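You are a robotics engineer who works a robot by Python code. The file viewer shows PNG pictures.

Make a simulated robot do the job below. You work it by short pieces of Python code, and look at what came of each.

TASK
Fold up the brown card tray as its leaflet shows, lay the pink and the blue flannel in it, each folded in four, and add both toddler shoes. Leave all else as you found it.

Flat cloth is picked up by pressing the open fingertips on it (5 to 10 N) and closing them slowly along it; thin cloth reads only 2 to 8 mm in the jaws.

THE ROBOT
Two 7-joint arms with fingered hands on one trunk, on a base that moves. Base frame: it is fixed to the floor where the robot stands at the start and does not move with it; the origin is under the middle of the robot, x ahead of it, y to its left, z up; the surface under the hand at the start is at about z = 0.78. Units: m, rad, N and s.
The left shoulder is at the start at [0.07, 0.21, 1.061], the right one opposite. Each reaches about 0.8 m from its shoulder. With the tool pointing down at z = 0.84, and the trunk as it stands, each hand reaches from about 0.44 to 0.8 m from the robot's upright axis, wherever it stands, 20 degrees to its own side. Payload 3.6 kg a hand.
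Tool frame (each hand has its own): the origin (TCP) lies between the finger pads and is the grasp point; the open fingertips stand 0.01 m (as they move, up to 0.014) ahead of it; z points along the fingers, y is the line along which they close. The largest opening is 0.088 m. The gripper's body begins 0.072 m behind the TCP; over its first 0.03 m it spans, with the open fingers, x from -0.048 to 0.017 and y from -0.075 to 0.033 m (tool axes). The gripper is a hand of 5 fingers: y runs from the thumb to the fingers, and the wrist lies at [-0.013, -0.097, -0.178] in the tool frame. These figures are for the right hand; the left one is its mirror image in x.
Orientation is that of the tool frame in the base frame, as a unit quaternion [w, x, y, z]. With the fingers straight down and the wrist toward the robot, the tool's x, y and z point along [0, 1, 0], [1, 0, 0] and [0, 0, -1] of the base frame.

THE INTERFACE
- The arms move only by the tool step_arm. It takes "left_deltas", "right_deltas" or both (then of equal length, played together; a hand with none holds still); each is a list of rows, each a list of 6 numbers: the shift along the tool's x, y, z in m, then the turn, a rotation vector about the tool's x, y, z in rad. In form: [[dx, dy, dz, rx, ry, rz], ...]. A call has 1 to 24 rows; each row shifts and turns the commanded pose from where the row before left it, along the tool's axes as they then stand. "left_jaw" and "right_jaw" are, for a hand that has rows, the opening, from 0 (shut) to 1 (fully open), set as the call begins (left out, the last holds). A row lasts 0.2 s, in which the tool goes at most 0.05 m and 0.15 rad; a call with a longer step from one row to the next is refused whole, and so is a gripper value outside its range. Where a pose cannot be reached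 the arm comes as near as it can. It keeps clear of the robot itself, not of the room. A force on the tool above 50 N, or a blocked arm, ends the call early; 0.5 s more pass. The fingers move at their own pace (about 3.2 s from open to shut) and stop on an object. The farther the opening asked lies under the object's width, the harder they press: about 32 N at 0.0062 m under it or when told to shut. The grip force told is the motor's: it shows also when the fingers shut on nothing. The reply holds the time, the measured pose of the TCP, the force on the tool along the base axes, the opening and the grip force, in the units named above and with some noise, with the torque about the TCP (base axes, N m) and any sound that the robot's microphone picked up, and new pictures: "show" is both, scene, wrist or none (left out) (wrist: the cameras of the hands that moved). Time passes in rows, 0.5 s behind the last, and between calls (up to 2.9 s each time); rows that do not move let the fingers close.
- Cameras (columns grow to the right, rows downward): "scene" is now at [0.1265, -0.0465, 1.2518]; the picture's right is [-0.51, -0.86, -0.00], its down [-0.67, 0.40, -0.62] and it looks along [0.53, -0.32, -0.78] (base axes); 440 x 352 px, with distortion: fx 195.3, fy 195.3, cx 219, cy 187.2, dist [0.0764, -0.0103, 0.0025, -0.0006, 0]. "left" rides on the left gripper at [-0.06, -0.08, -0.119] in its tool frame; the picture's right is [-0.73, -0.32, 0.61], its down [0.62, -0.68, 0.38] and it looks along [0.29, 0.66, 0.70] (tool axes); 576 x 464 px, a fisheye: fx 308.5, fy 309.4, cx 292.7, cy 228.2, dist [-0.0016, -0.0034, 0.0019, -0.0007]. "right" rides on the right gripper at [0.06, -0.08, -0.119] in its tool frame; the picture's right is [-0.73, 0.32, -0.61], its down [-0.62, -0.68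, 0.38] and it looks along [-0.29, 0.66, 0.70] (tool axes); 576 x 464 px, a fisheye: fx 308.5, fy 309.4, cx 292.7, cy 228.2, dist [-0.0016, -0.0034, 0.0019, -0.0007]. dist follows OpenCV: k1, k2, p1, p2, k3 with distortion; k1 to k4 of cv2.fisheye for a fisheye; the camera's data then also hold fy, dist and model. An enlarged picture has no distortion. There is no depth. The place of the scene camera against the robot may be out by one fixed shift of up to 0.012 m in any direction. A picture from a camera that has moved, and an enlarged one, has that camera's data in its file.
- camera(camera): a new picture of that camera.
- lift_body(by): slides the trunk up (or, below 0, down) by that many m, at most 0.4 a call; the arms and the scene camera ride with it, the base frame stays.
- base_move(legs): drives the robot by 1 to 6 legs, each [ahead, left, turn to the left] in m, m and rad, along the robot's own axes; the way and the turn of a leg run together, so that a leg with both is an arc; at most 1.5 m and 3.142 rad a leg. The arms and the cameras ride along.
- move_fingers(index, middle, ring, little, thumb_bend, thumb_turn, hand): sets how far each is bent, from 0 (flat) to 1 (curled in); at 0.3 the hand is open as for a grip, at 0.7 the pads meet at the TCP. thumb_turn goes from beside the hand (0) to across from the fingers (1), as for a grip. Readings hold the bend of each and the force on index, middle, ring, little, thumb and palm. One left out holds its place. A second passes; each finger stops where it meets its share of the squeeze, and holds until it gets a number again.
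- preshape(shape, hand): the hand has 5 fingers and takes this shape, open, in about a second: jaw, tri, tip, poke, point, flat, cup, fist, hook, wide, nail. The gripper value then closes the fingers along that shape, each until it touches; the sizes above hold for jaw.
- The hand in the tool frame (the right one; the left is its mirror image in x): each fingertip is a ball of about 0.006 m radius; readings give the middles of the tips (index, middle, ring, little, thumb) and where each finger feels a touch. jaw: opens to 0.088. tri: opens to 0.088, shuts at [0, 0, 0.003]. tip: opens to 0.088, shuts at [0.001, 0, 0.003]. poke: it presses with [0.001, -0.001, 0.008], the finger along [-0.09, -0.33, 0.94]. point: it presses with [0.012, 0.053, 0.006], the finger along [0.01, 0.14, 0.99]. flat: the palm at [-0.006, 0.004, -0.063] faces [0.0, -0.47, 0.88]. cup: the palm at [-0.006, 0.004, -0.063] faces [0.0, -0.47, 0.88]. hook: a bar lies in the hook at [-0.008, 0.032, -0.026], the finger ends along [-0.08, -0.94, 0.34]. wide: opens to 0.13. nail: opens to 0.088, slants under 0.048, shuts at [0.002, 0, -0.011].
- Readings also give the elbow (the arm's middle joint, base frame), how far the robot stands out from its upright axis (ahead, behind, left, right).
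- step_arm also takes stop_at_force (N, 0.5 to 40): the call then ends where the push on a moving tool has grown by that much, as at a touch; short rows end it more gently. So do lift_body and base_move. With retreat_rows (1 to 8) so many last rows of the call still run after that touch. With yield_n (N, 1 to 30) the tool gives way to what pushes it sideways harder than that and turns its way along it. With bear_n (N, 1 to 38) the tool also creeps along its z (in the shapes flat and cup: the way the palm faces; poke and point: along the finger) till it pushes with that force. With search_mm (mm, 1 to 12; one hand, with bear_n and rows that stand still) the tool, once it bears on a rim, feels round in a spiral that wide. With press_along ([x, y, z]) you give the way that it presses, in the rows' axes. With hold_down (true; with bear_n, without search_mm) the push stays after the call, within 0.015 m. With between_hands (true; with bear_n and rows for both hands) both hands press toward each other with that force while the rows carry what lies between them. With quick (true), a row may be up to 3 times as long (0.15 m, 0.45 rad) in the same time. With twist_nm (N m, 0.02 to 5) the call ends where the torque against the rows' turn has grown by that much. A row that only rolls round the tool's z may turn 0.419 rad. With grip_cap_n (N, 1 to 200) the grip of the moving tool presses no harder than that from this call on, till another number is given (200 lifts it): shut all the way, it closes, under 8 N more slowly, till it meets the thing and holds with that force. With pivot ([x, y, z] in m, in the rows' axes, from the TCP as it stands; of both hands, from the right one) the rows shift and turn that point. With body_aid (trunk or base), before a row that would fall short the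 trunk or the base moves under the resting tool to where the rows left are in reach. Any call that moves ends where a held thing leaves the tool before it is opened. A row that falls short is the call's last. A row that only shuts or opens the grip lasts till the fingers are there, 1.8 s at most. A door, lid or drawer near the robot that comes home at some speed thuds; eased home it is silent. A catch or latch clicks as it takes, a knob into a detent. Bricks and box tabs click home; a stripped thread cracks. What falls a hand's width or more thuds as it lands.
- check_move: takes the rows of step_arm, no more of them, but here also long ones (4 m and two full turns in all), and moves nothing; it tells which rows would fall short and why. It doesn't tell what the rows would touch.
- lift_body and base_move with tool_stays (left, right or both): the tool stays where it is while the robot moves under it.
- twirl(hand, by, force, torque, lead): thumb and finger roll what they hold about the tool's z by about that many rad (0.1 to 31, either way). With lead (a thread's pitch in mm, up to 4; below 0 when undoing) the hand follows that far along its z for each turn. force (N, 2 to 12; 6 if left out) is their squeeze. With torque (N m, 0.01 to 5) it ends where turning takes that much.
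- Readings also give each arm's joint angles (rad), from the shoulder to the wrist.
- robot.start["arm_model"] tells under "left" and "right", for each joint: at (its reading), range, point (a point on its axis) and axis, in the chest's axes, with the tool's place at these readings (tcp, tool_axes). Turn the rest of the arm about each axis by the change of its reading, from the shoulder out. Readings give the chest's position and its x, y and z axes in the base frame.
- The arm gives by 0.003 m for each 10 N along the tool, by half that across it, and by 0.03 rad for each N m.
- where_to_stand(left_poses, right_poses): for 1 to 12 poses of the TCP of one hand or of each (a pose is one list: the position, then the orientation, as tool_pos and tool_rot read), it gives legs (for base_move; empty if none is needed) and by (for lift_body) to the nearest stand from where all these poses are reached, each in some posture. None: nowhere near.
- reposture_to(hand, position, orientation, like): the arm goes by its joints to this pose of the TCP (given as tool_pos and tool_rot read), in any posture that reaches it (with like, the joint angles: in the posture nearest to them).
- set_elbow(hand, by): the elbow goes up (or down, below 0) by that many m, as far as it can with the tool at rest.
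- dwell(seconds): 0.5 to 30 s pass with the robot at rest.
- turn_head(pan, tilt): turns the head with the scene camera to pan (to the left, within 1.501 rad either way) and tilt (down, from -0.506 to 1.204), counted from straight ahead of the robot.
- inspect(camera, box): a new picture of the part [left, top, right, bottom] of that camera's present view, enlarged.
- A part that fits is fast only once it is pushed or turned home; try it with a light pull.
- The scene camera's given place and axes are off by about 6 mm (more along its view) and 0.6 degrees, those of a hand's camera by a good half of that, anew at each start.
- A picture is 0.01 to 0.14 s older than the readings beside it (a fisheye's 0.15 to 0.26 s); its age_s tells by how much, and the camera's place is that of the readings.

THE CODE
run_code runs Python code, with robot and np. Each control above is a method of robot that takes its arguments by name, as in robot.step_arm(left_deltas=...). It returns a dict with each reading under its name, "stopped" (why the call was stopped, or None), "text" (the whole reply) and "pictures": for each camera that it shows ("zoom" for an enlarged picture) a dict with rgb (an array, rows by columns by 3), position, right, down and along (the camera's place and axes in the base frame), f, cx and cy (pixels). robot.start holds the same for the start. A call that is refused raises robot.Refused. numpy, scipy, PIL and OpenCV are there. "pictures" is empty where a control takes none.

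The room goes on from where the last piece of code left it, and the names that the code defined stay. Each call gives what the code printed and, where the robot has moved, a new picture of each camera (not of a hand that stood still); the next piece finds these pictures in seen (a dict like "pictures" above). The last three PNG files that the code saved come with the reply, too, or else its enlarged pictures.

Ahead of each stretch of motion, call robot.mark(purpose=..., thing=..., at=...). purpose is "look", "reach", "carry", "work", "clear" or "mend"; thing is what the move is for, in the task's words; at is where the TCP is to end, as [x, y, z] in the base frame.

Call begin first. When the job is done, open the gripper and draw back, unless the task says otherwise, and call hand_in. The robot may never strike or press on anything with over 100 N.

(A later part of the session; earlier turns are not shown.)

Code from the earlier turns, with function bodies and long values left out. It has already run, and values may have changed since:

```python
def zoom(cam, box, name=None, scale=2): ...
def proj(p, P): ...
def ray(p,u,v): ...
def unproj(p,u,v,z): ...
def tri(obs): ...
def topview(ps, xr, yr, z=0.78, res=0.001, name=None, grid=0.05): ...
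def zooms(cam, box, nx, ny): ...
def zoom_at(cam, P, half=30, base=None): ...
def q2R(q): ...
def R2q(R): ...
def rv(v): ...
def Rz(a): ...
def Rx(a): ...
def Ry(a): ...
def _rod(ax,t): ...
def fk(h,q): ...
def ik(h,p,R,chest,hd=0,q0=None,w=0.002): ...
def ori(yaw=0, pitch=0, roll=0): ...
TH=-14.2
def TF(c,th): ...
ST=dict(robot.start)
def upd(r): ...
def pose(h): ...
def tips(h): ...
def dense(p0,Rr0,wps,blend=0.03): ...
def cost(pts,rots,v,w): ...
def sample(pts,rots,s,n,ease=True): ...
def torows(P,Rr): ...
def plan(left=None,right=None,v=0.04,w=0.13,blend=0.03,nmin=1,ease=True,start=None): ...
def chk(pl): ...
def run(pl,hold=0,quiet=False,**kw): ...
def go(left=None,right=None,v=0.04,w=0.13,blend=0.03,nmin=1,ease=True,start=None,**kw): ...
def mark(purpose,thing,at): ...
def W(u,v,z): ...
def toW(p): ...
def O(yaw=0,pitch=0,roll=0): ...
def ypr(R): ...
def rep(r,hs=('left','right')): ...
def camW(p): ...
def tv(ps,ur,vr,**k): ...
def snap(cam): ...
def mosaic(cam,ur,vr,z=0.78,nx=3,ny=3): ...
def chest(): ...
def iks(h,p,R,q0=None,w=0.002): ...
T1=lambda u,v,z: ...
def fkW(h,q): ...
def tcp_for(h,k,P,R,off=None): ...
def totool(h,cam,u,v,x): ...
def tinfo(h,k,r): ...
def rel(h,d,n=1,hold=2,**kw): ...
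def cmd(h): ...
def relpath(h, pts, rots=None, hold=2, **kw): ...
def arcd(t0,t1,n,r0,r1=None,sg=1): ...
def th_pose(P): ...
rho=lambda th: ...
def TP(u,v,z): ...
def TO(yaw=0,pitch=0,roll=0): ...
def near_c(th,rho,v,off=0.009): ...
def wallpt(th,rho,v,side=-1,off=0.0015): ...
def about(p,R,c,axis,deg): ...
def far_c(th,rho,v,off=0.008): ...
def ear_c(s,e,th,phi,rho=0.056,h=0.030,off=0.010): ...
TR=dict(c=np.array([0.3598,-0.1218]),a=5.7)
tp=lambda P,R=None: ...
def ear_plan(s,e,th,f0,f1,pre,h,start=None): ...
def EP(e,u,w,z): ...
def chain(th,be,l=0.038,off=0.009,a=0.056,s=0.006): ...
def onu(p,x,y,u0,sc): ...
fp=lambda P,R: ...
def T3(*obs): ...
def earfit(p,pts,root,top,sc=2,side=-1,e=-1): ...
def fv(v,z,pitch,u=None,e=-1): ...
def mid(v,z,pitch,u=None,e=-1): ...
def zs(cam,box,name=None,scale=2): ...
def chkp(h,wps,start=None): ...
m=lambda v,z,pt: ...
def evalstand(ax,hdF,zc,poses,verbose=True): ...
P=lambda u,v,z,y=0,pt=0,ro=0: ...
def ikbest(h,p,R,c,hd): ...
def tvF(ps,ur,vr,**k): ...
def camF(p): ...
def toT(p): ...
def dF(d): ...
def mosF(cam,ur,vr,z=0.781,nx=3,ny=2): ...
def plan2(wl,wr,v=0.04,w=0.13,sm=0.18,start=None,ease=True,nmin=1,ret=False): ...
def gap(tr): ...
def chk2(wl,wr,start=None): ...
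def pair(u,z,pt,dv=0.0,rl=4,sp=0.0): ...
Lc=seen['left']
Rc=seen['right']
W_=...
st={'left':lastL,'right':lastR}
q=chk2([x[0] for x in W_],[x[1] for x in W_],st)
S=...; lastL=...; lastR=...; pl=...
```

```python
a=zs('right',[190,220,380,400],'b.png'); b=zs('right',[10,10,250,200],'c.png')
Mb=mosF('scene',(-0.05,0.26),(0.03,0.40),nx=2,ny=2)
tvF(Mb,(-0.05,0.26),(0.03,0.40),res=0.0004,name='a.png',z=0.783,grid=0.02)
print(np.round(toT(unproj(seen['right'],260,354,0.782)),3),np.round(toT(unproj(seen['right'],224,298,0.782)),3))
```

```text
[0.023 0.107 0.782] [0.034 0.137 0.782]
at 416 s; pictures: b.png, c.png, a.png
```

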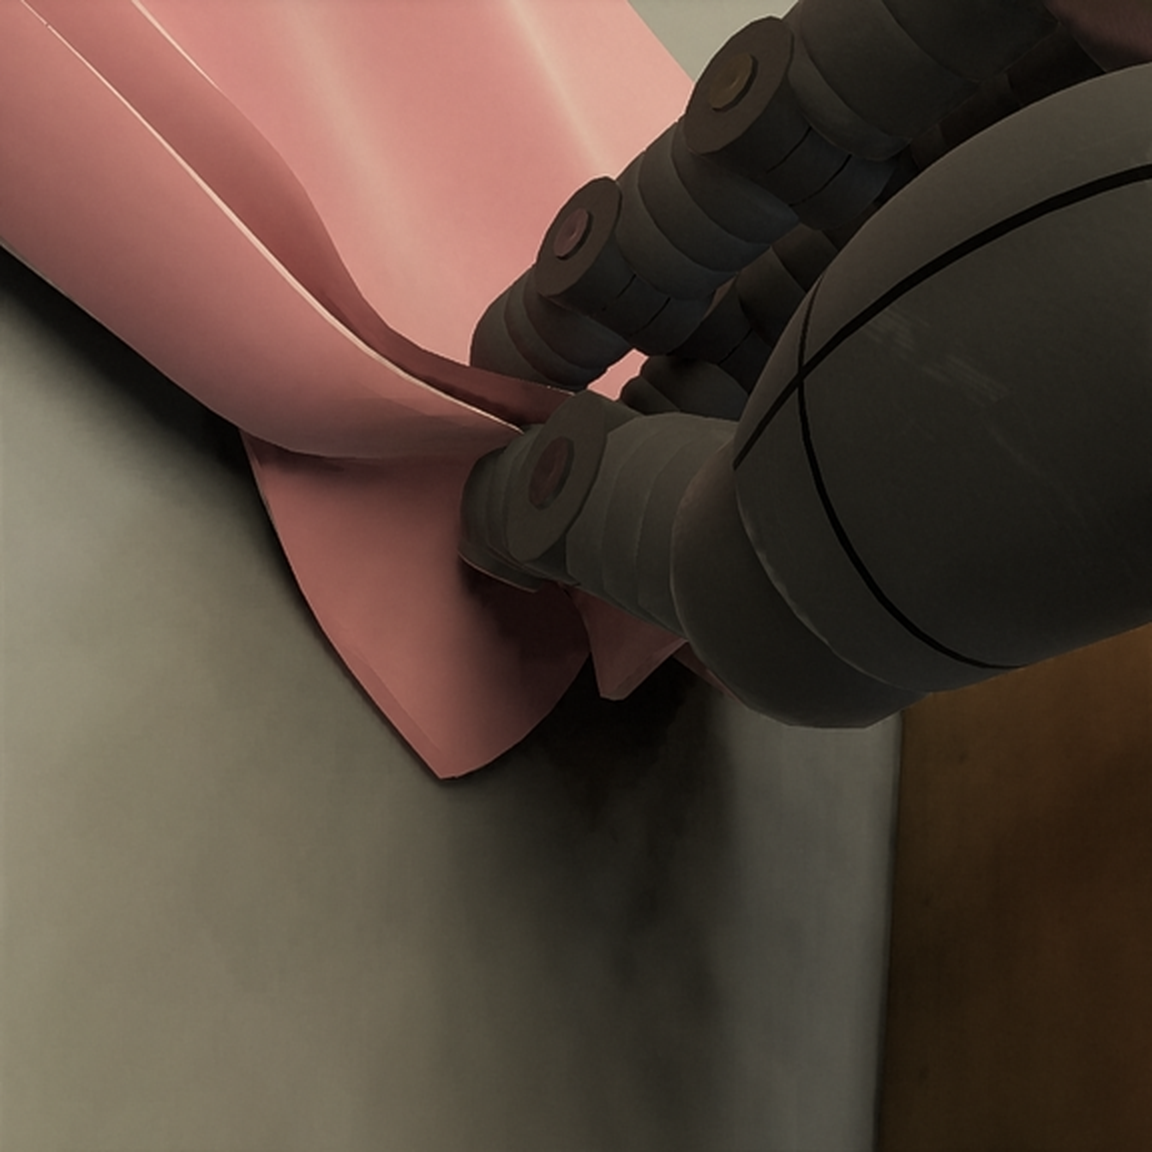

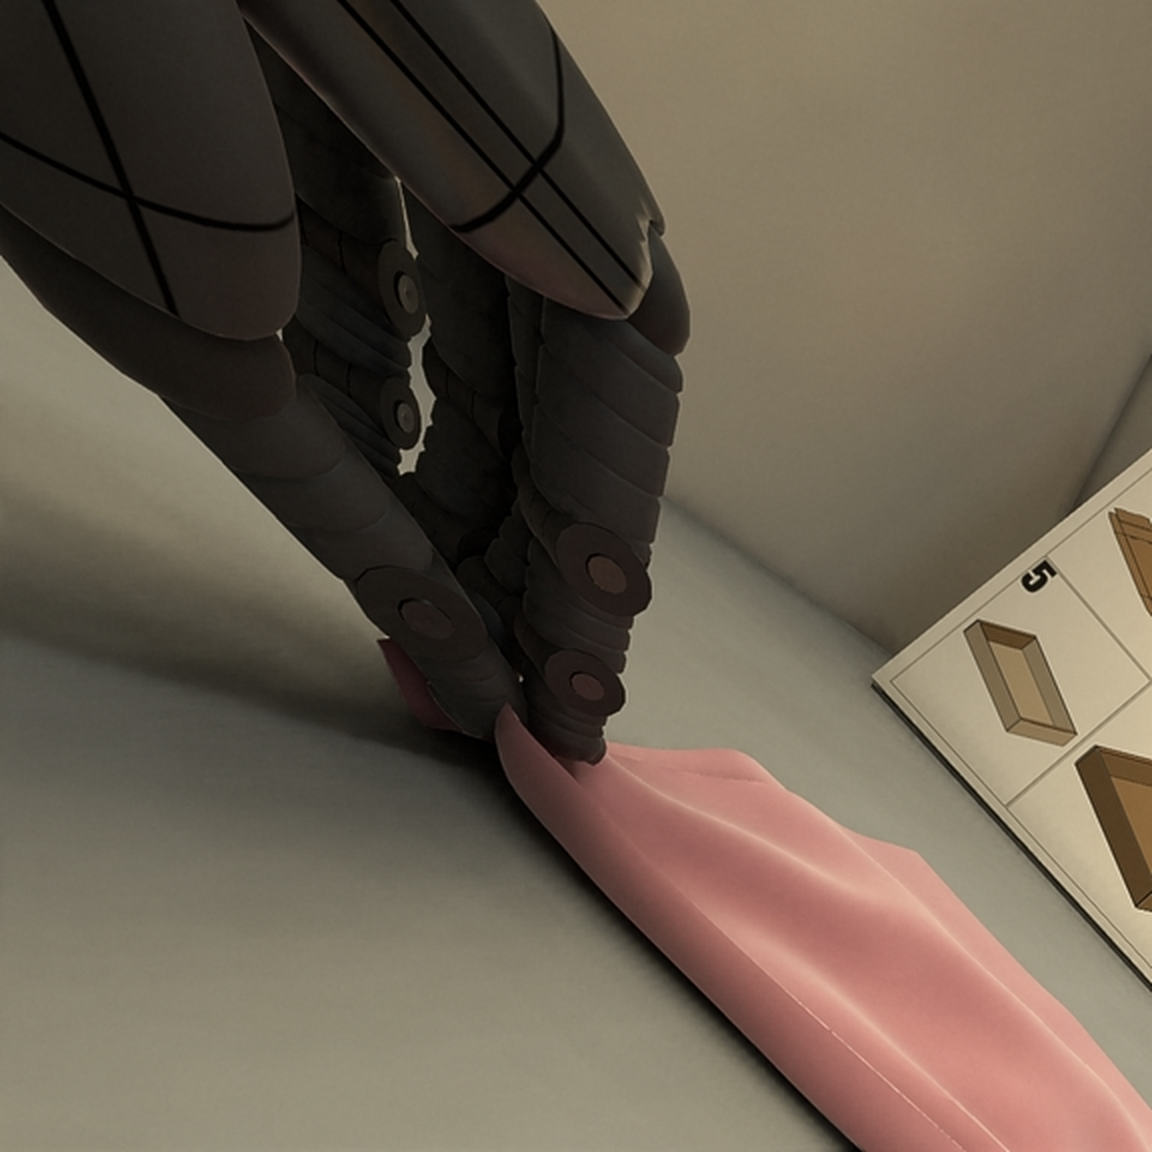

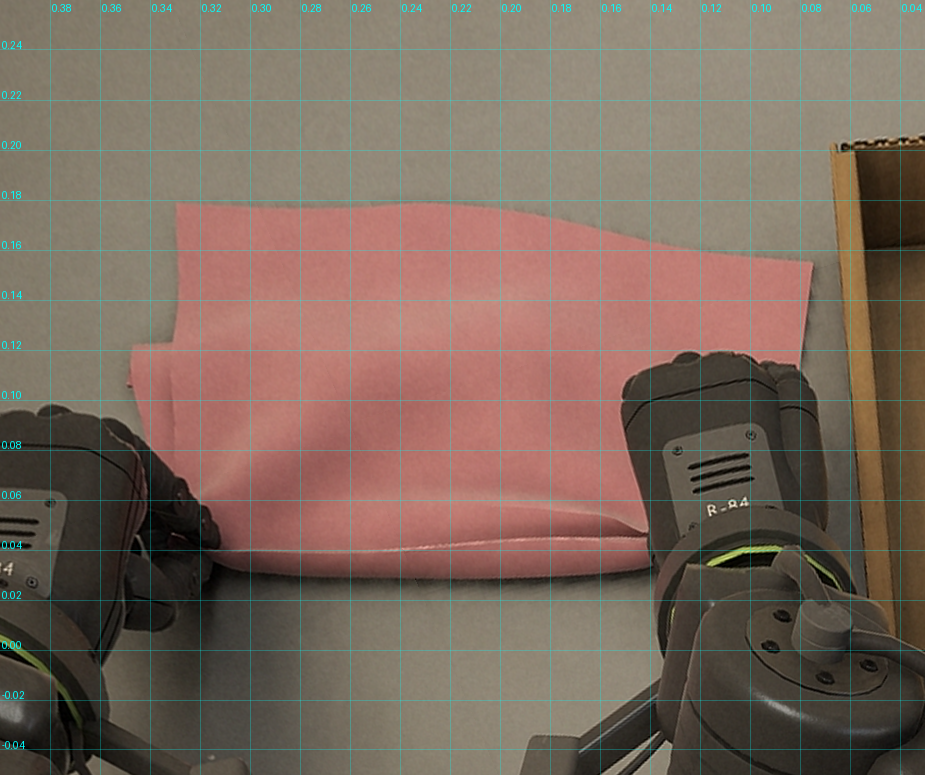

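```python
def pair2(u,z,pt,dz=0.0,sp=0.002,skew=0.0085):
    return P(u-skew,0.314+sp,z+dz,-2,pt,0),P(u+skew,0.121-sp,z-dz,13,pt,0)
W_=[pair2(0.035,0.86,-14),pair2(-0.03,0.935,-4,skew=0.004),pair2(-0.10,0.935,5,skew=0),pair2(-0.105,0.875,8,skew=0),pair2(-0.04,0.85,12,skew=0),pair2(0.06,0.825,16,skew=0),pair2(0.14,0.805,18,skew=0),pair2(0.175,0.797,18,skew=0)]
st={'left':lastL,'right':lastR}
q=chk2([x[0] for x in W_],[x[1] for x in W_],st)
ax=toT(np.array([*ST['robot x, y, heading'][:2],0])); hdF=np.degrees(ST['robot x, y, heading'][2])-TH-TR['a']; print(ax,hdF,ST['left_joint angles'],ST['right_joint angles'])
evalstand(ax[:2],hdF,1.21,[('left',x[0]) for x in W_]+[('right',x[1]) for x in W_]);
```

```text
right hand would fall short: row 2, 3, 4, 5, 6, 7, 8 (row 2: the arm would meet the robot's body; short by 0.075 m and 0.14 rad; another posture of the arm reaches the last pose; with body_aid the robot looks for a place from which the rows are in reach)
[-0.3878 -0.0142  0.    ] 18.526761414789405 [0.094, 0.672, -0.546, 1.838, 0.257, -0.593, 0.429] [0.168, 0.206, -0.937, 1.808, -0.621, -1.255, 1.136]
l [0.026 0.316 0.86 ] [3.7, -14.0, 0.0] e 0.0000 mg 0.38 L 0.340 elbow [-0.35  0.48  1.07] maxv 0.50 [ 0.1  1.1 -0.6  2.1  0.2 -0.7  0.9]
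l [-0.034  0.316  0.935] [3.7, -4.0, 0.0] e 0.0000 mg 0.10 L 0.266 elbow [-0.36  0.51  1.18] maxv 0.51 [ 0.6  1.5 -1.   2.4  0.6 -0.9  1. ]
l [-0.1    0.316  0.935] [3.7, 5.0, 0.0] e 0.0075 mg 0.00 L 0.241 elbow [-0.39  0.51  1.21] maxv 0.51 [ 0.8  1.6 -1.3  2.5  0.8 -0.9  0.9]
l [-0.105  0.316  0.875] [3.7, 8.0, 0.0] e 0.0000 mg 0.07 L 0.261 elbow [-0.37  0.51  1.18] maxv 0.51 [ 0.3  1.5 -0.9  2.4  0.6 -0.9  1. ]
l [-0.04   0.316  0.85 ] [3.7, 12.0, 0.0] e 0.0000 mg 0.34 L 0.329 elbow [-0.31  0.5   1.14] maxv 0.51 [ 0.9  1.3 -1.4  2.2  0.8 -1.   0.9]
l [0.06  0.316 0.825] [3.7, 16.0, 0.0] e 0.0000 mg 0.47 L 0.432 elbow [-0.22  0.47  1.13] maxv 0.47 [ 1.1  1.  -1.6  1.7  1.  -0.9  0.7]
l [0.14  0.316 0.805] [3.7, 18.0, 0.0] e 0.0000 mg 0.49 L 0.515 elbow [-0.15  0.42  1.11] maxv 0.42 [ 1.2  0.7 -1.6  1.3  1.2 -0.9  0.5]
l [0.175 0.316 0.797] [3.7, 18.0, 0.0] e 0.0000 mg 0.50 L 0.549 elbow [-0.13  0.39  1.1 ] maxv 0.39 [ 1.1  0.6 -1.5  1.   1.2 -0.9  0.3]
r [0.044 0.119 0.86 ] [18.7, -14.0, 0.0] e 0.0000 mg 0.16 L 0.404 elbow [-0.27 -0.13  0.91] maxv 0.10 [ 0.  -0.2 -0.7  1.9 -0.6 -1.3  0.6]
r [-0.026  0.119  0.935] [18.7, -4.0, 0.0] e 0.0207 mg 0.00 L 0.340 elbow [-0.35 -0.08  0.94] maxv 0.08 [-0.2 -0.4 -0.8  2.1 -0.8 -1.4  0.3]
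r [-0.1    0.119  0.935] [18.7, 5.0, 0.0] e 0.0366 mg 0.00 L 0.312 elbow [-0.42 -0.09  0.96] maxv 0.06 [-0.5 -0.4 -0.9  2.2 -0.9 -1.4  0.3]
r [-0.105  0.119  0.875] [18.7, 8.0, 0.0] e 0.0197 mg 0.00 L 0.345 elbow [-0.41 -0.09  0.96] maxv 0.08 [-0.5 -0.4 -0.8  2.1 -0.8 -1.4  0.3]
r [-0.04   0.119  0.85 ] [18.7, 12.0, 0.0] e 0.0289 mg 0.00 L 0.385 elbow [-0.35 -0.08  0.94] maxv 0.10 [-0.2 -0.4 -0.6  1.9 -0.6 -1.4  0.3]
r [0.06  0.119 0.825] [18.7, 16.0, 0.0] e 0.0268 mg 0.00 L 0.466 elbow [-0.24 -0.07  0.94] maxv 0.09 [ 0.2 -0.4 -0.4  1.6 -0.4 -1.4  0.3]
r [0.14  0.119 0.805] [18.7, 18.0, 0.0] e 0.0001 mg 0.00 L 0.542 elbow [-0.14 -0.06  0.99] maxv 0.06 [ 0.6 -0.4 -0.3  1.1 -0.3 -1.4  0.3]
r [0.175 0.119 0.797] [18.7, 18.0, 0.0] e 0.0001 mg 0.22 L 0.571 elbow [-0.04 -0.13  1.05] maxv 0.03 [ 1.  -0.1 -1.2  0.8  0.7 -1.2  0.8]
at 416 s; pictures: scene
```

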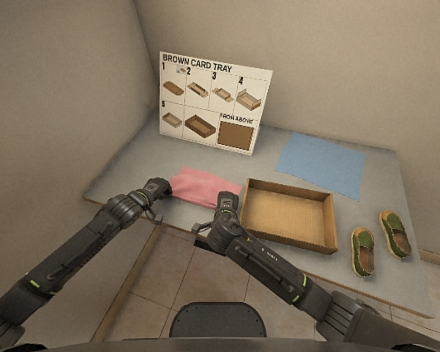

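```python
def pair3(u,z,pt,yr,yl=-2,ptr=None,sp=0.002,skew=0.0):
    return P(u-skew,0.314+sp,z,yl,pt,0),P(u+skew,0.121-sp,z,yr,pt if ptr is None else ptr,0)
for yr,zl in ((35,0.93),(50,0.93),(65,0.93)):
    W_=[pair3(0.045,0.86,-14,(13+yr)/2),pair3(-0.02,zl,-4,yr),pair3(-0.09,zl-0.02,3,yr),pair3(-0.10,0.87,5,yr),pair3(-0.04,0.85,8,yr),pair3(0.06,0.825,12,(13+yr)/2+5),pair3(0.14,0.805,14,20),pair3(0.175,0.797,15,15)]
    print(yr); q=chk2([x[0] for x in W_],[x[1] for x in W_],st)
```

```text
35
right hand would fall short: row 2, 3, 4, 5, 6, 7, 8 (row 2: the arm would meet the robot's body; short by 0.049 m and 0.14 rad; another posture of the arm reaches the last pose; with body_aid the robot looks for a place from which the rows are in reach)
50
every row is in reach
65
every row is in reach
at 416 s; pictures: scene
```

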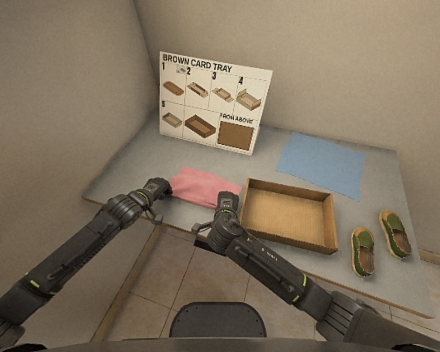

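```python
yr=50
Wa=[pair3(0.045,0.86,-14,31,skew=0.005),pair3(-0.02,0.93,-4,yr),pair3(-0.09,0.915,3,yr),pair3(-0.103,0.872,5,yr)]
pl,tr=plan2([x[0] for x in Wa],[x[1] for x in Wa],v=0.022,start=st,ret=True); print(min(gap(tr))); 
q=robot.check_move(left_deltas=pl['left'][:24],right_deltas=pl['right'][:24]); print(len(pl['left']),q['text'][:300])
if 'every row' in q['text']:
    mark('mend','pink flannel',Wa[-1][0][0])
    r=run(pl,hold=1); lastL,lastR=Wa[-1]
    print(r['left_joint angles'],r['right_joint angles'],np.round(toT(np.array(r['left_elbow'])),2))
    S=zs('scene',[100,170,280,320],'a.png',3)
```

```text
0.053
14 every row is in reach
left fingertips at the last pose, as now bent (base frame): [[0.267, 0.119, 0.868], [0.263, 0.135, 0.87], [0.266, 0.148, 0.872], [0.272, 0.16, 0.882], [0.259, 0.124, 0.871]]
right fingertips at the last pose, as now bent (base frame): [[0.232, -0.065, 0.869], [0.241, -0.078, 0.
t 419.6 stopped: None
  left W [0.2246 0.1856 0.8727] ypr [3.7, 5.2, 0.0] F [ 0.3 -3.9 -0.6] w 0.0 g 32.3 ff [0.1, 0.0, 0.1, 0.1, 0.0, 0.0]
  right W [ 0.2448 -0.01    0.8724] ypr [55.5, 5.1, -0.2] F [0.4 2.7 0. ] w 0.0 g 31.7 ff [0.0, 0.0, 0.0, 0.0, 0.0, 0.0]
  >> left joints allow a turn about the tool's z of: [3.84, -0.349] | right joints allow a turn about the tool's z of: [1.396, -1.222]
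[0.098, 1.127, -0.559, 2.363, 0.628, -1.14, 0.646] [1.368, 0.302, -2.004, 2.281, 0.518, -1.356, 1.656] [-0.44  0.48  1.07]
at 420 s; pictures: scene, right, left, a.png
```

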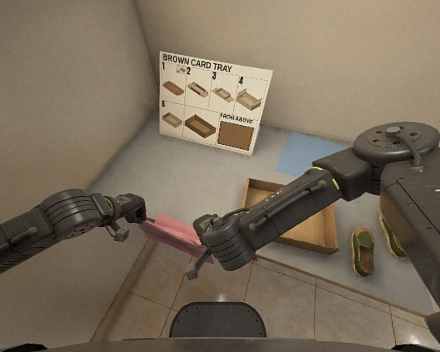

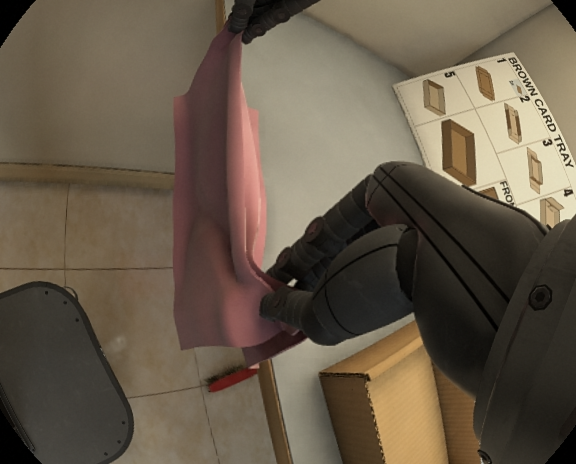

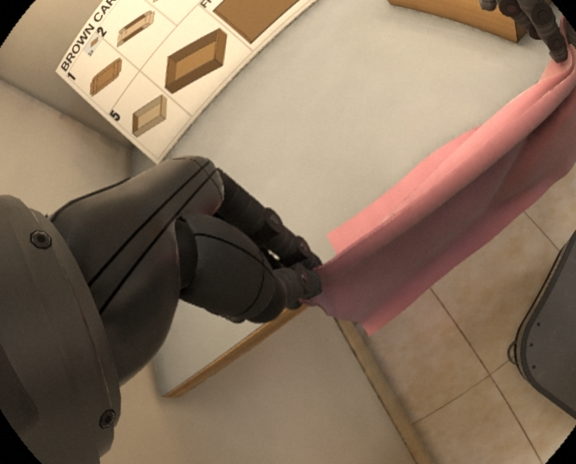

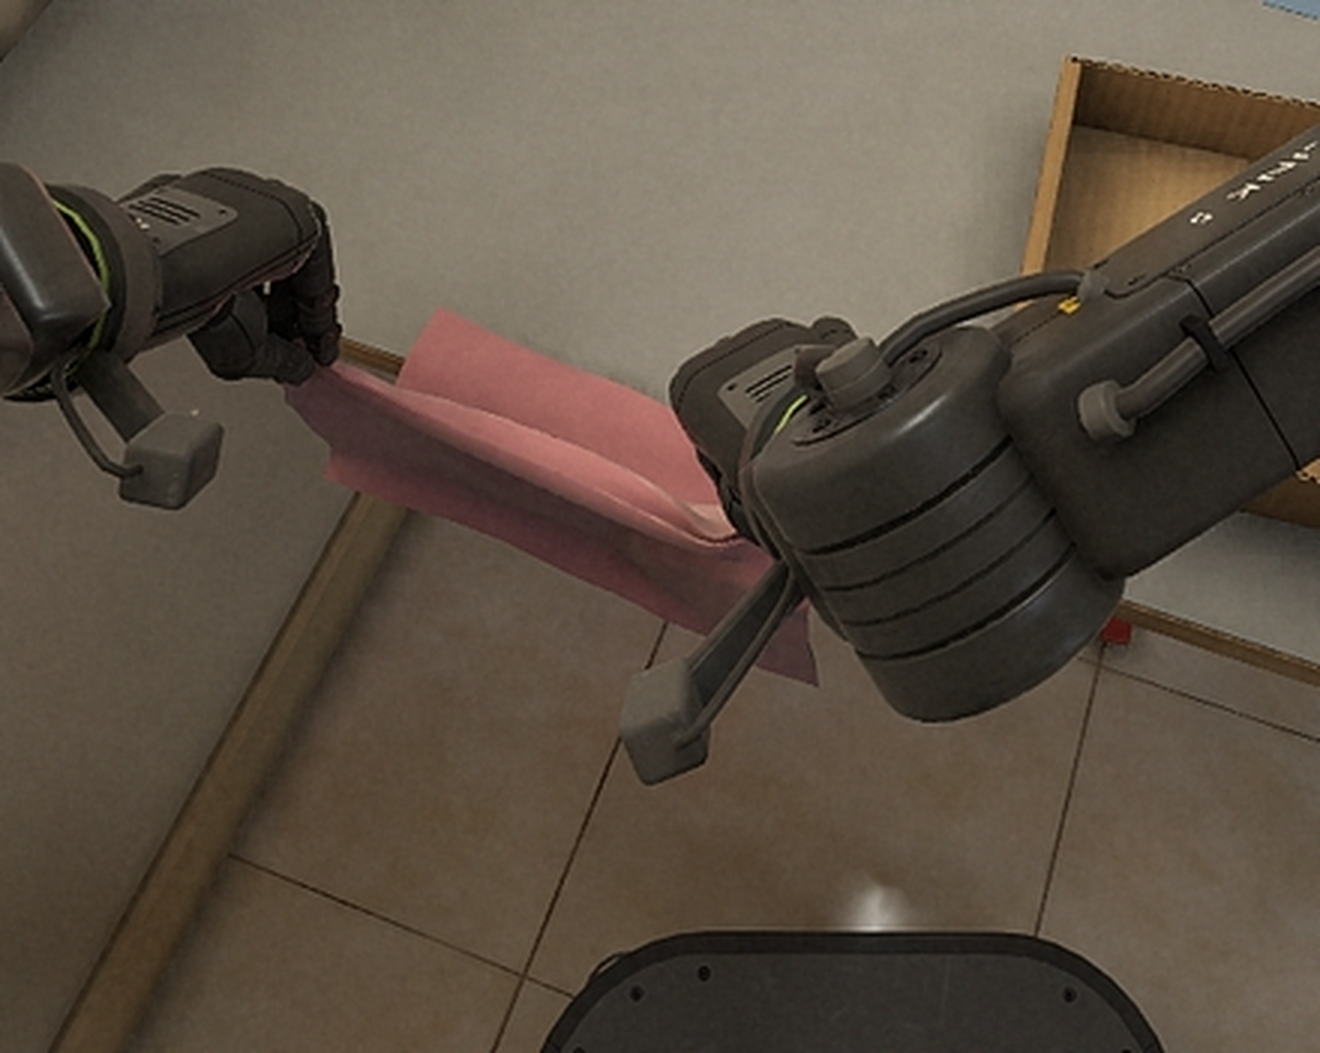

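```python
print(np.round(toT(unproj(S,441/3,309/3,0.782)),3),np.round(toT(unproj(S,660/3,400/3,0.782)),3))
st={'left':lastL,'right':lastR}
Wb=[pair3(-0.14,0.845,5,54,sp=0.0)]
pl=plan2([x[0] for x in Wb],[x[1] for x in Wb],v=0.014,start=st)
q=robot.check_move(left_deltas=pl['left'][:24],right_deltas=pl['right'][:24]); print(len(pl['left']),q['text'][:200])
if 'every row' in q['text']:
    mark('mend','pink flannel',Wb[-1][0][0])
    r=run(pl,hold=2); lastL,lastR=Wb[-1]
    print(r['left_joint angles'],r['right_joint angles'],np.round(toT(np.array(r['left_elbow'])),2))
    S=zs('scene',[100,170,280,320],'a.png',3)
```

```text
[-0.038  0.315  0.782] [-0.048  0.198  0.782]
5 every row is in reach
left fingertips at the last pose, as now bent (base frame): [[0.231, 0.121, 0.84], [0.225, 0.138, 0.845], [0.229, 0.152, 0.846], [0.235, 0.164, 0.855], [0.224, 0.126, 0.845]]
rig
t 421.9 stopped: None
  left W [0.1887 0.1804 0.8456] ypr [3.7, 5.0, 0.0] F [-0.  -2.3 -0.5] w 0.0 g 32.3 ff [0.1, 0.0, 0.1, 0.0, 0.1, 0.0]
  right W [ 0.2083 -0.0113  0.8459] ypr [59.7, 5.3, -0.2] F [ 0.7  1.5 -0.2] w 0.0 g 32.3 ff [0.0, 0.0, 0.0, 0.0, 0.0, 0.0]
  >> left joints allow a turn about the tool's z of: [4.189, -0.349] | right joints allow a turn about the tool's z of: [1.047, -1.396]
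[-0.087, 1.215, -0.552, 2.396, 0.49, -1.004, 0.735] [1.339, 0.197, -2.11, 2.262, 0.431, -1.349, 1.73] [-0.46  0.48  1.09]
at 422 s; pictures: scene, right, left, a.png
```

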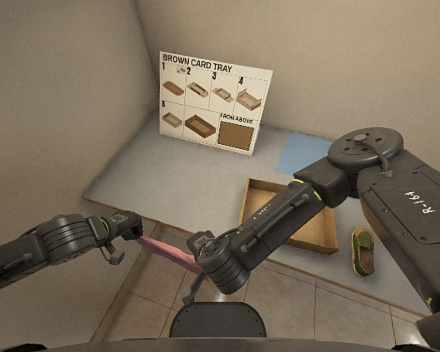

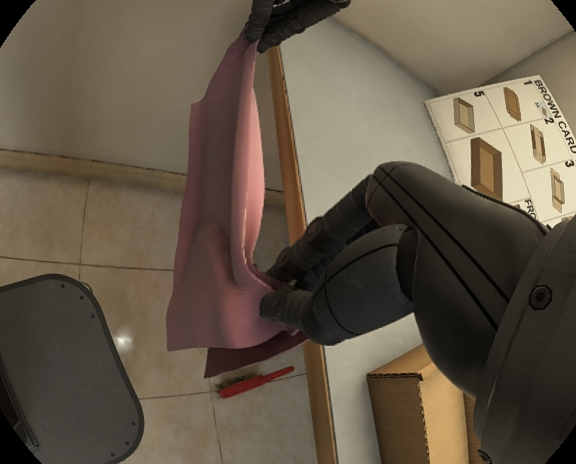

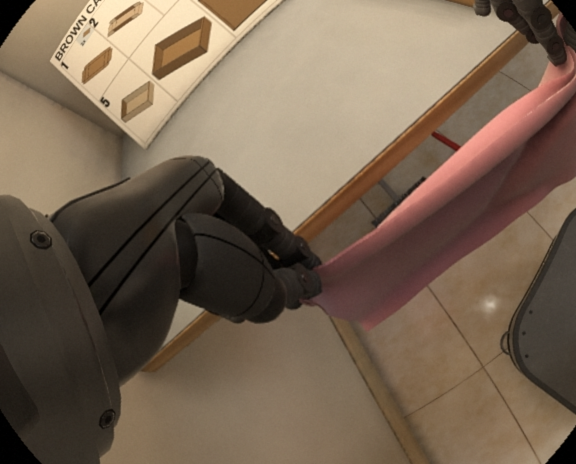

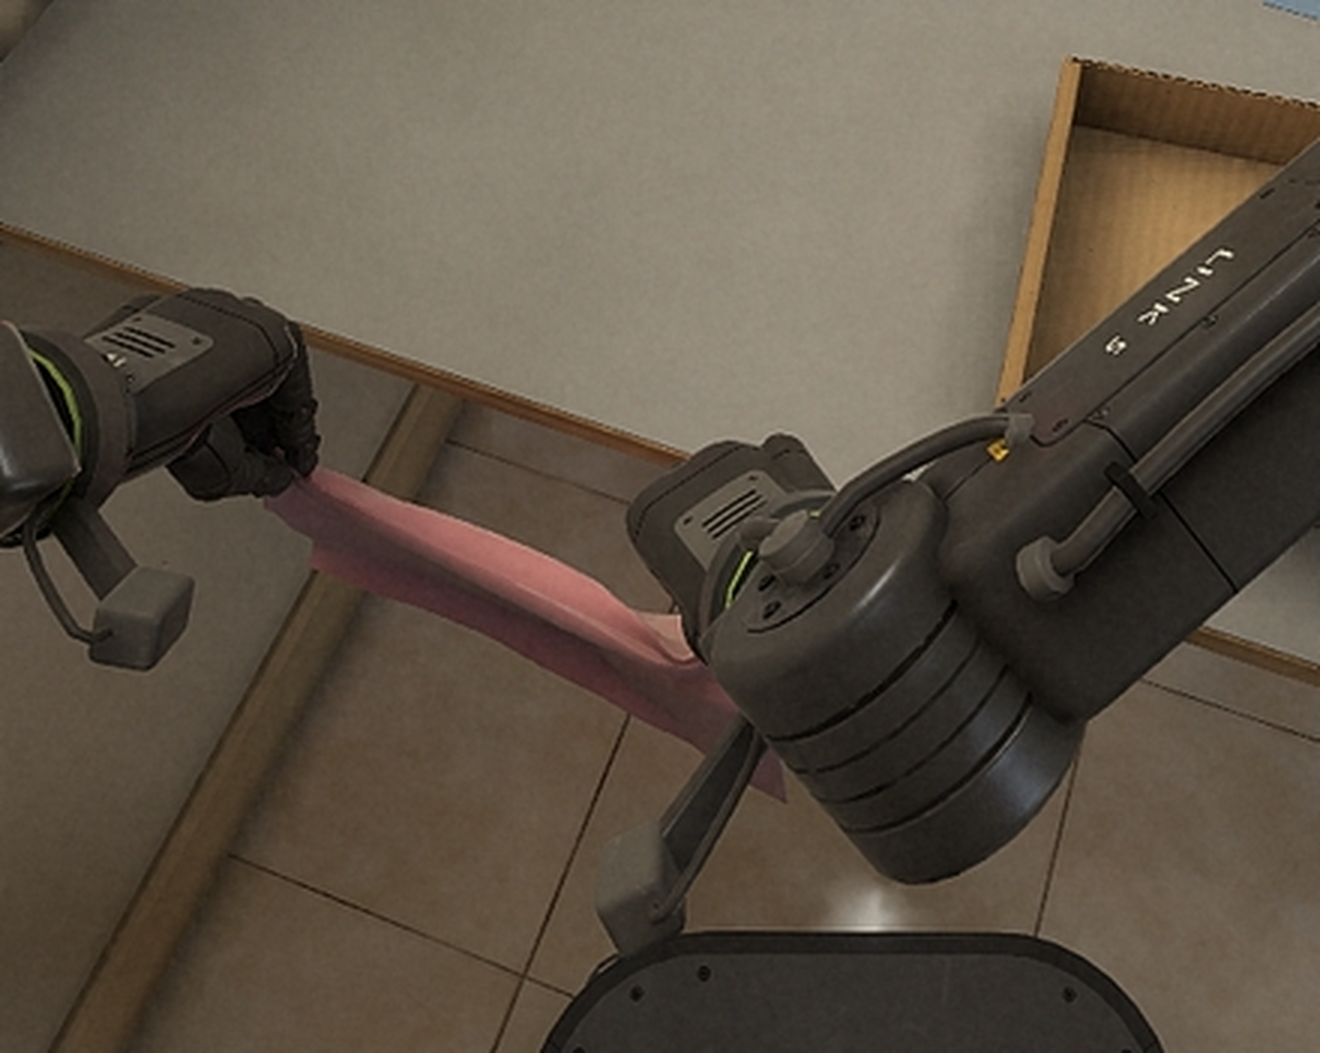

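```python
def pair4(u,z,pt,yr,dv,sp,skew=0.0): return P(u-skew,0.314+sp+dv,z,-2,pt,0),P(u+skew,0.121-sp+dv,z,yr,pt,0)
st={'left':lastL,'right':lastR}
Wc=[pair4(-0.07,0.838,8,48,0.006,0.0),pair4(0.0,0.828,11,40,0.012,0.0),pair4(0.07,0.814,14,29,0.012,0.001),pair4(0.13,0.803,16,20,0.012,0.001,0.003),pair4(0.165,0.797,17,16,0.012,0.002,0.005)]
pl=plan2([x[0] for x in Wc],[x[1] for x in Wc],v=0.018,start=st)
q=robot.check_move(left_deltas=pl['left'][:24],right_deltas=pl['right'][:24]); print(len(pl['left']),q['text'][:200])
if 'every row' in q['text']:
    mark('work','pink flannel',Wc[-1][0][0])
    r=run(pl,hold=1); lastL,lastR=Wc[-1]
    print(r['left_joint angles'],r['right_joint angles'],np.round(toT(np.array(r['left_elbow'])),2))
    Mb=mosF('scene',(-0.08,0.24),(0.03,0.40),nx=2,ny=2)
    tvF(Mb,(-0.08,0.24),(0.03,0.40),res=0.0004,name='a.png',z=0.783,grid=0.02)
```

```text
19 every row is in reach
left fingertips at the last pose, as now bent (base frame): [[0.528, 0.09, 0.79], [0.523, 0.108, 0.797], [0.528, 0.121, 0.797], [0.535, 0.133, 0.806], [0.522, 0.096, 0.796]]
righ
t 427.7 stopped: None
  left W [0.4852 0.2232 0.7964] ypr [3.7, 17.1, -0.1] F [-1.2 -1.3 -0.5] w 0.0 g 31.8 ff [0.0, 0.0, 0.0, 0.0, 0.0, 0.0]
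  right W [0.5153 0.0282 0.7975] ypr [21.9, 17.3, 0.2] F [ 0.   0.  -0.6] w 0.0 g 32.4 ff [0.1, 0.0, 0.1, 0.0, 0.0, 0.1]
  >> left joints allow a turn about the tool's z of: [0.524, -1.222] | right joints allow a turn about the tool's z of: [0.873, -1.222]
[0.901, 0.276, -0.855, 0.895, 0.761, -1.148, 0.061] [1.335, 0.225, -1.93, 1.155, 1.152, -0.948, 1.215] [-0.17  0.35  1.04]
at 428 s; pictures: scene, right, left, a.png
```

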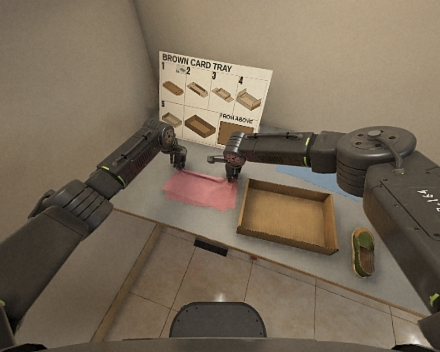

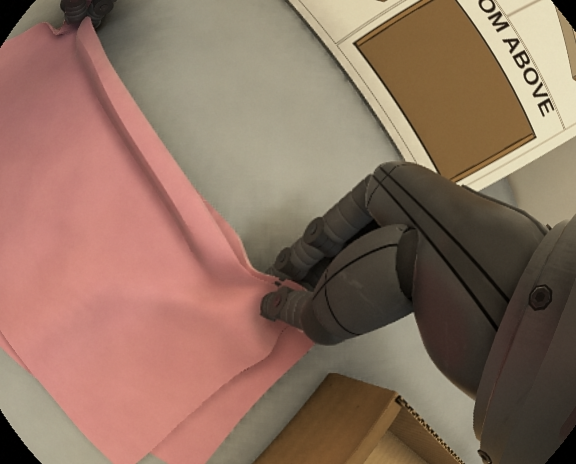

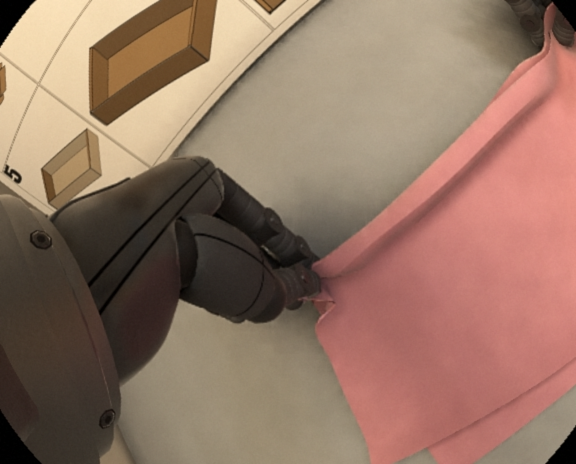

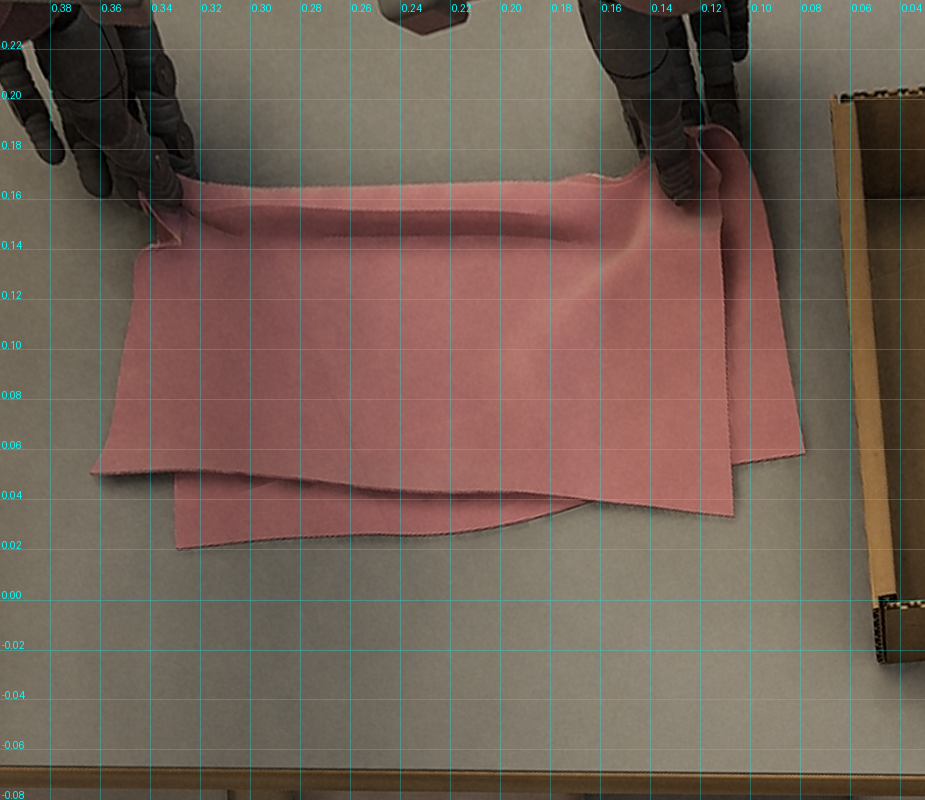

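```python
st={'left':lastL,'right':lastR}
Wd=[pair4(0.166,0.800,17,16,0.012,0.002,0.005)]
pl=plan2([x[0] for x in Wd],[x[1] for x in Wd],start=st,nmin=4)
mark('clear','pink flannel',pair4(0.17,0.86,5,16,0.012,0.002,0.005)[0][0])
r=run(pl,left_jaw=0.32,right_jaw=0.32,quiet=True)
We=[pair4(0.192,0.806,14,16,0.012,0.002,0.005),pair4(0.20,0.83,10,16,0.012,0.002,0.005),pair4(0.185,0.865,4,16,0.016,0.008,0.005)]
pl=plan2([x[0] for x in We],[x[1] for x in We],v=0.016,start={'left':Wd[0][0],'right':Wd[0][1]})
r=run(pl,hold=1); lastL,lastR=We[-1]
Mb=mosF('scene',(-0.08,0.24),(0.03,0.40),nx=2,ny=2)
tvF(Mb,(-0.08,0.24),(0.03,0.40),res=0.0004,name='a.png',z=0.783,grid=0.02)
```

```text
t 432.1 stopped: None
  left W [0.5034 0.2354 0.8644] ypr [3.6, 4.2, 0.1] F [ 0.2 -0.8 -1.2] w 0.0277 g 0.1 ff [0.0, 0.0, 0.0, 0.1, 0.0, 0.1]
  right W [0.5363 0.0288 0.8652] ypr [21.8, 4.1, 0.1] F [ 0.6 -0.3 -0.4] w 0.028 g 0.1 ff [0.1, 0.0, 0.0, 0.0, 0.1, 0.1]
  >> left joints allow a turn about the tool's z of: [0.873, -1.571] | right joints allow a turn about the tool's z of: [1.222, -0.698]
at 432 s; pictures: scene, right, left, a.png
```

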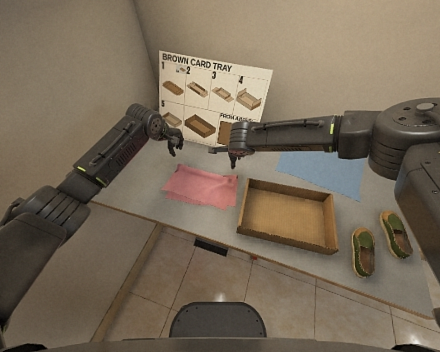

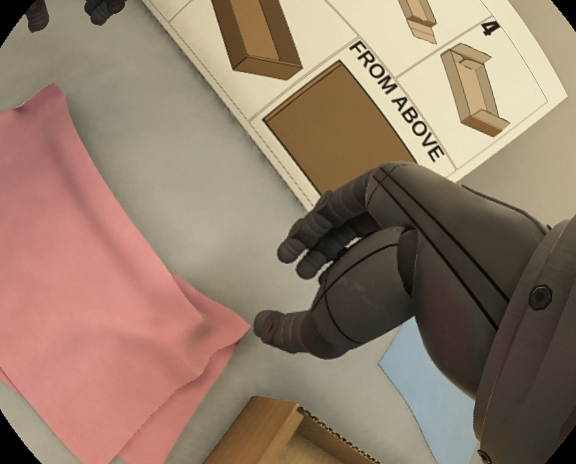

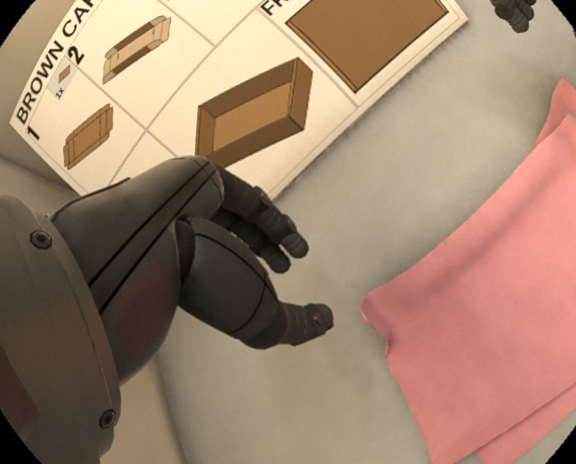

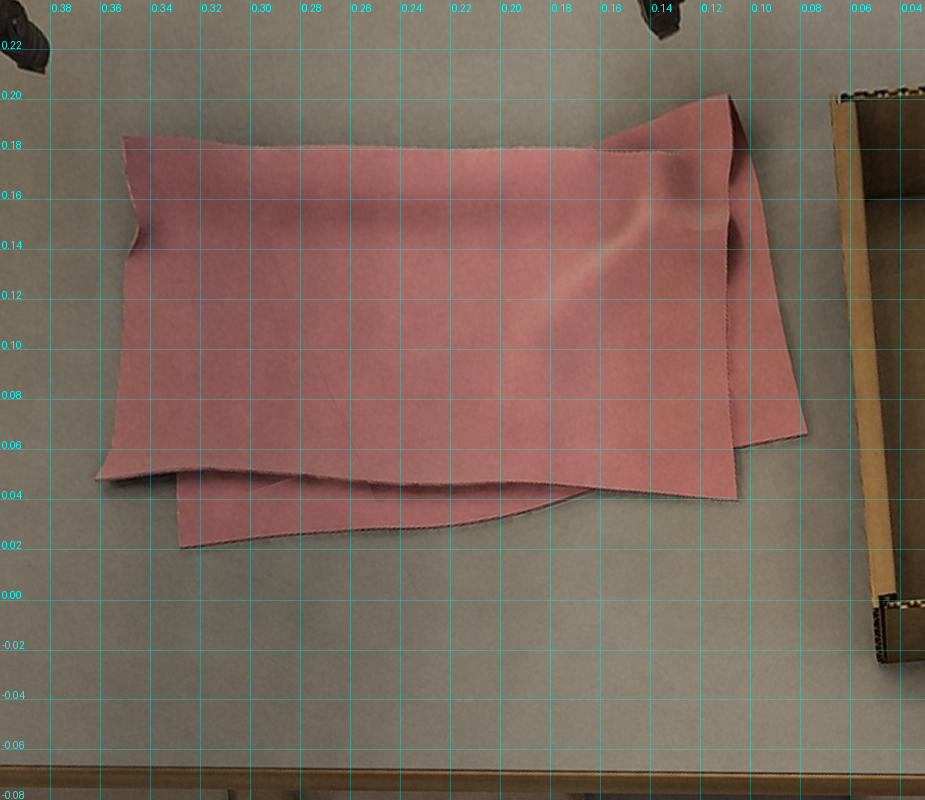

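```python
tvF([seen['right'],seen['left']],(-0.02,0.22),(0.05,0.39),res=0.00035,name='b.png',z=0.782,grid=0.02)
S=zs('scene',[155,155,245,220],'c.png',3)
print(np.round(toT(tips('left')),3),np.round(toT(tips('right')),3))
```

```text
[[0.198 0.332 0.86 ]
 [0.198 0.346 0.86 ]
 [0.2   0.36  0.862]
 [0.202 0.373 0.873]
 [0.157 0.339 0.863]] [[0.209 0.139 0.861]
 [0.211 0.125 0.86 ]
 [0.217 0.113 0.863]
 [0.222 0.101 0.874]
 [0.17  0.123 0.864]]
at 432 s; pictures: b.png, c.png
```

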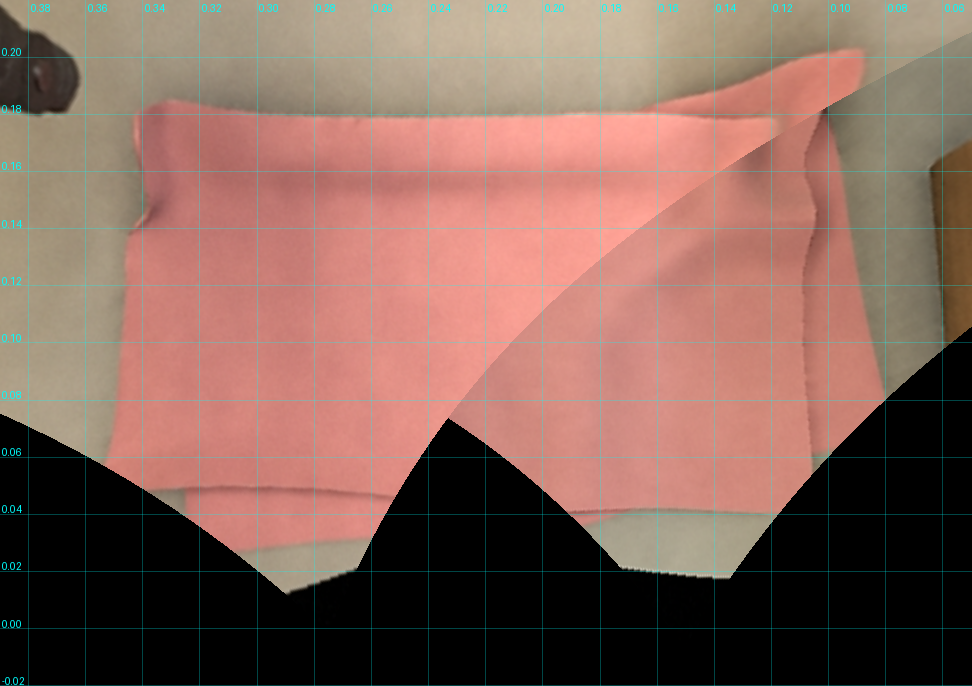

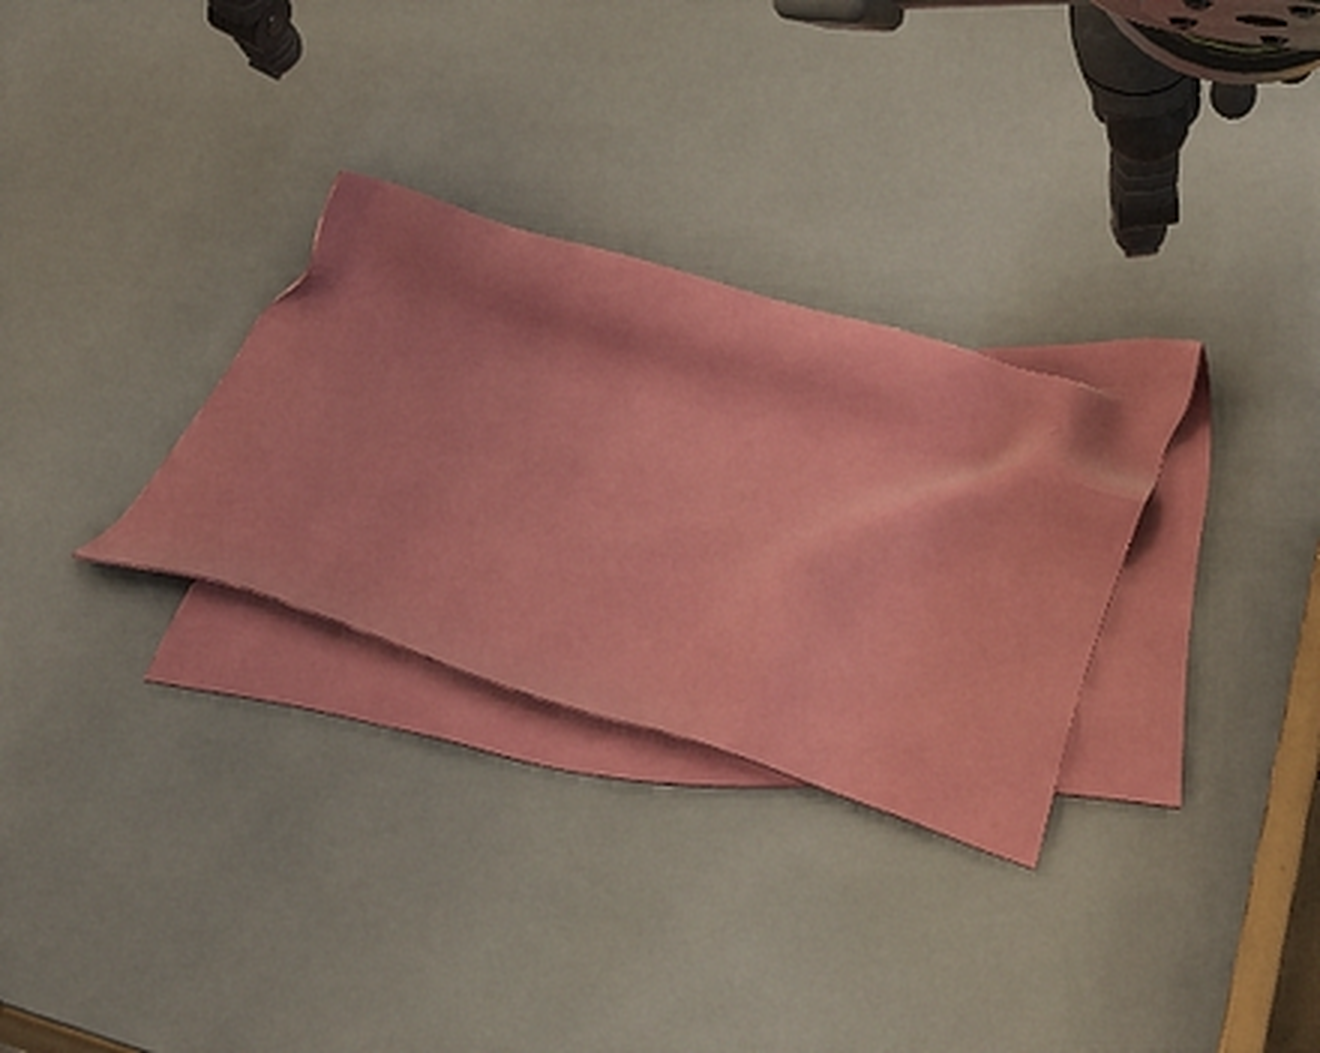

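```python
tj=np.array([0.0,-0.026,0.002]); RLt=TO(0,-16); RRt=TO(25,-16)
A=lambda du,dv,z:tp(TP(0.056+du,0.344+dv,z),RLt); B=lambda du,dv,z:tp(TP(0.0465+du,0.112+dv,z),RRt)
wl=[A(0.01,0,0.83),A(0,0,0.81),A(0,0,0.7905)]; wr=[B(0.01,0.004,0.83),B(0,0,0.81),B(0,0,0.7905)]
st={'left':lastL,'right':lastR}
q=chk2(wl+[A(-0.022,-0.019,0.787)],wr+[B(0.014,-0.019,0.787)],st)
if 'every row' in q['text']:
    mark('mend','pink flannel',wl[-1][0])
    r=run(plan2(wl,wr,v=0.022,start=st),left_jaw=0.45,right_jaw=0.45,hold=1); lastL,lastR=wl[-1],wr[-1]
    print(np.round(toT(tips('left')),4)[[0,4]],np.round(toT(tips('right')),4)[[0,3,4]])
    a=zs('left',[230,240,430,420],'b.png',1); b=zs('right',[160,240,360,420],'c.png',1)
```

```text
every row is in reach
t 435.2 stopped: None
  left W [0.4046 0.2319 0.7994] ypr [5.5, -15.7, 0.4] F [ 0.7 -0.   0.7] w 0.0382 g 0.0 ff [0.1, 0.1, 0.1, 0.1, 0.1, 0.1]
  right W [0.415  0.0097 0.7999] ypr [30.6, -15.9, -0.2] F [0.3 0.2 0.4] w 0.038 g 0.0 ff [0.0, 0.0, 0.0, 0.0, 0.0, 0.0]
  >> left joints allow a turn about the tool's z of: [0.524, -1.396] | right joints allow a turn about the tool's z of: [0.175, -6.109]
[[0.1039 0.3386 0.803 ]
 [0.0548 0.3444 0.7894]] [[0.0884 0.1365 0.8037]
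 [0.1053 0.0992 0.817 ]
 [0.0461 0.1118 0.7903]]
at 435 s; pictures: scene, right, left, b.png, c.png
```

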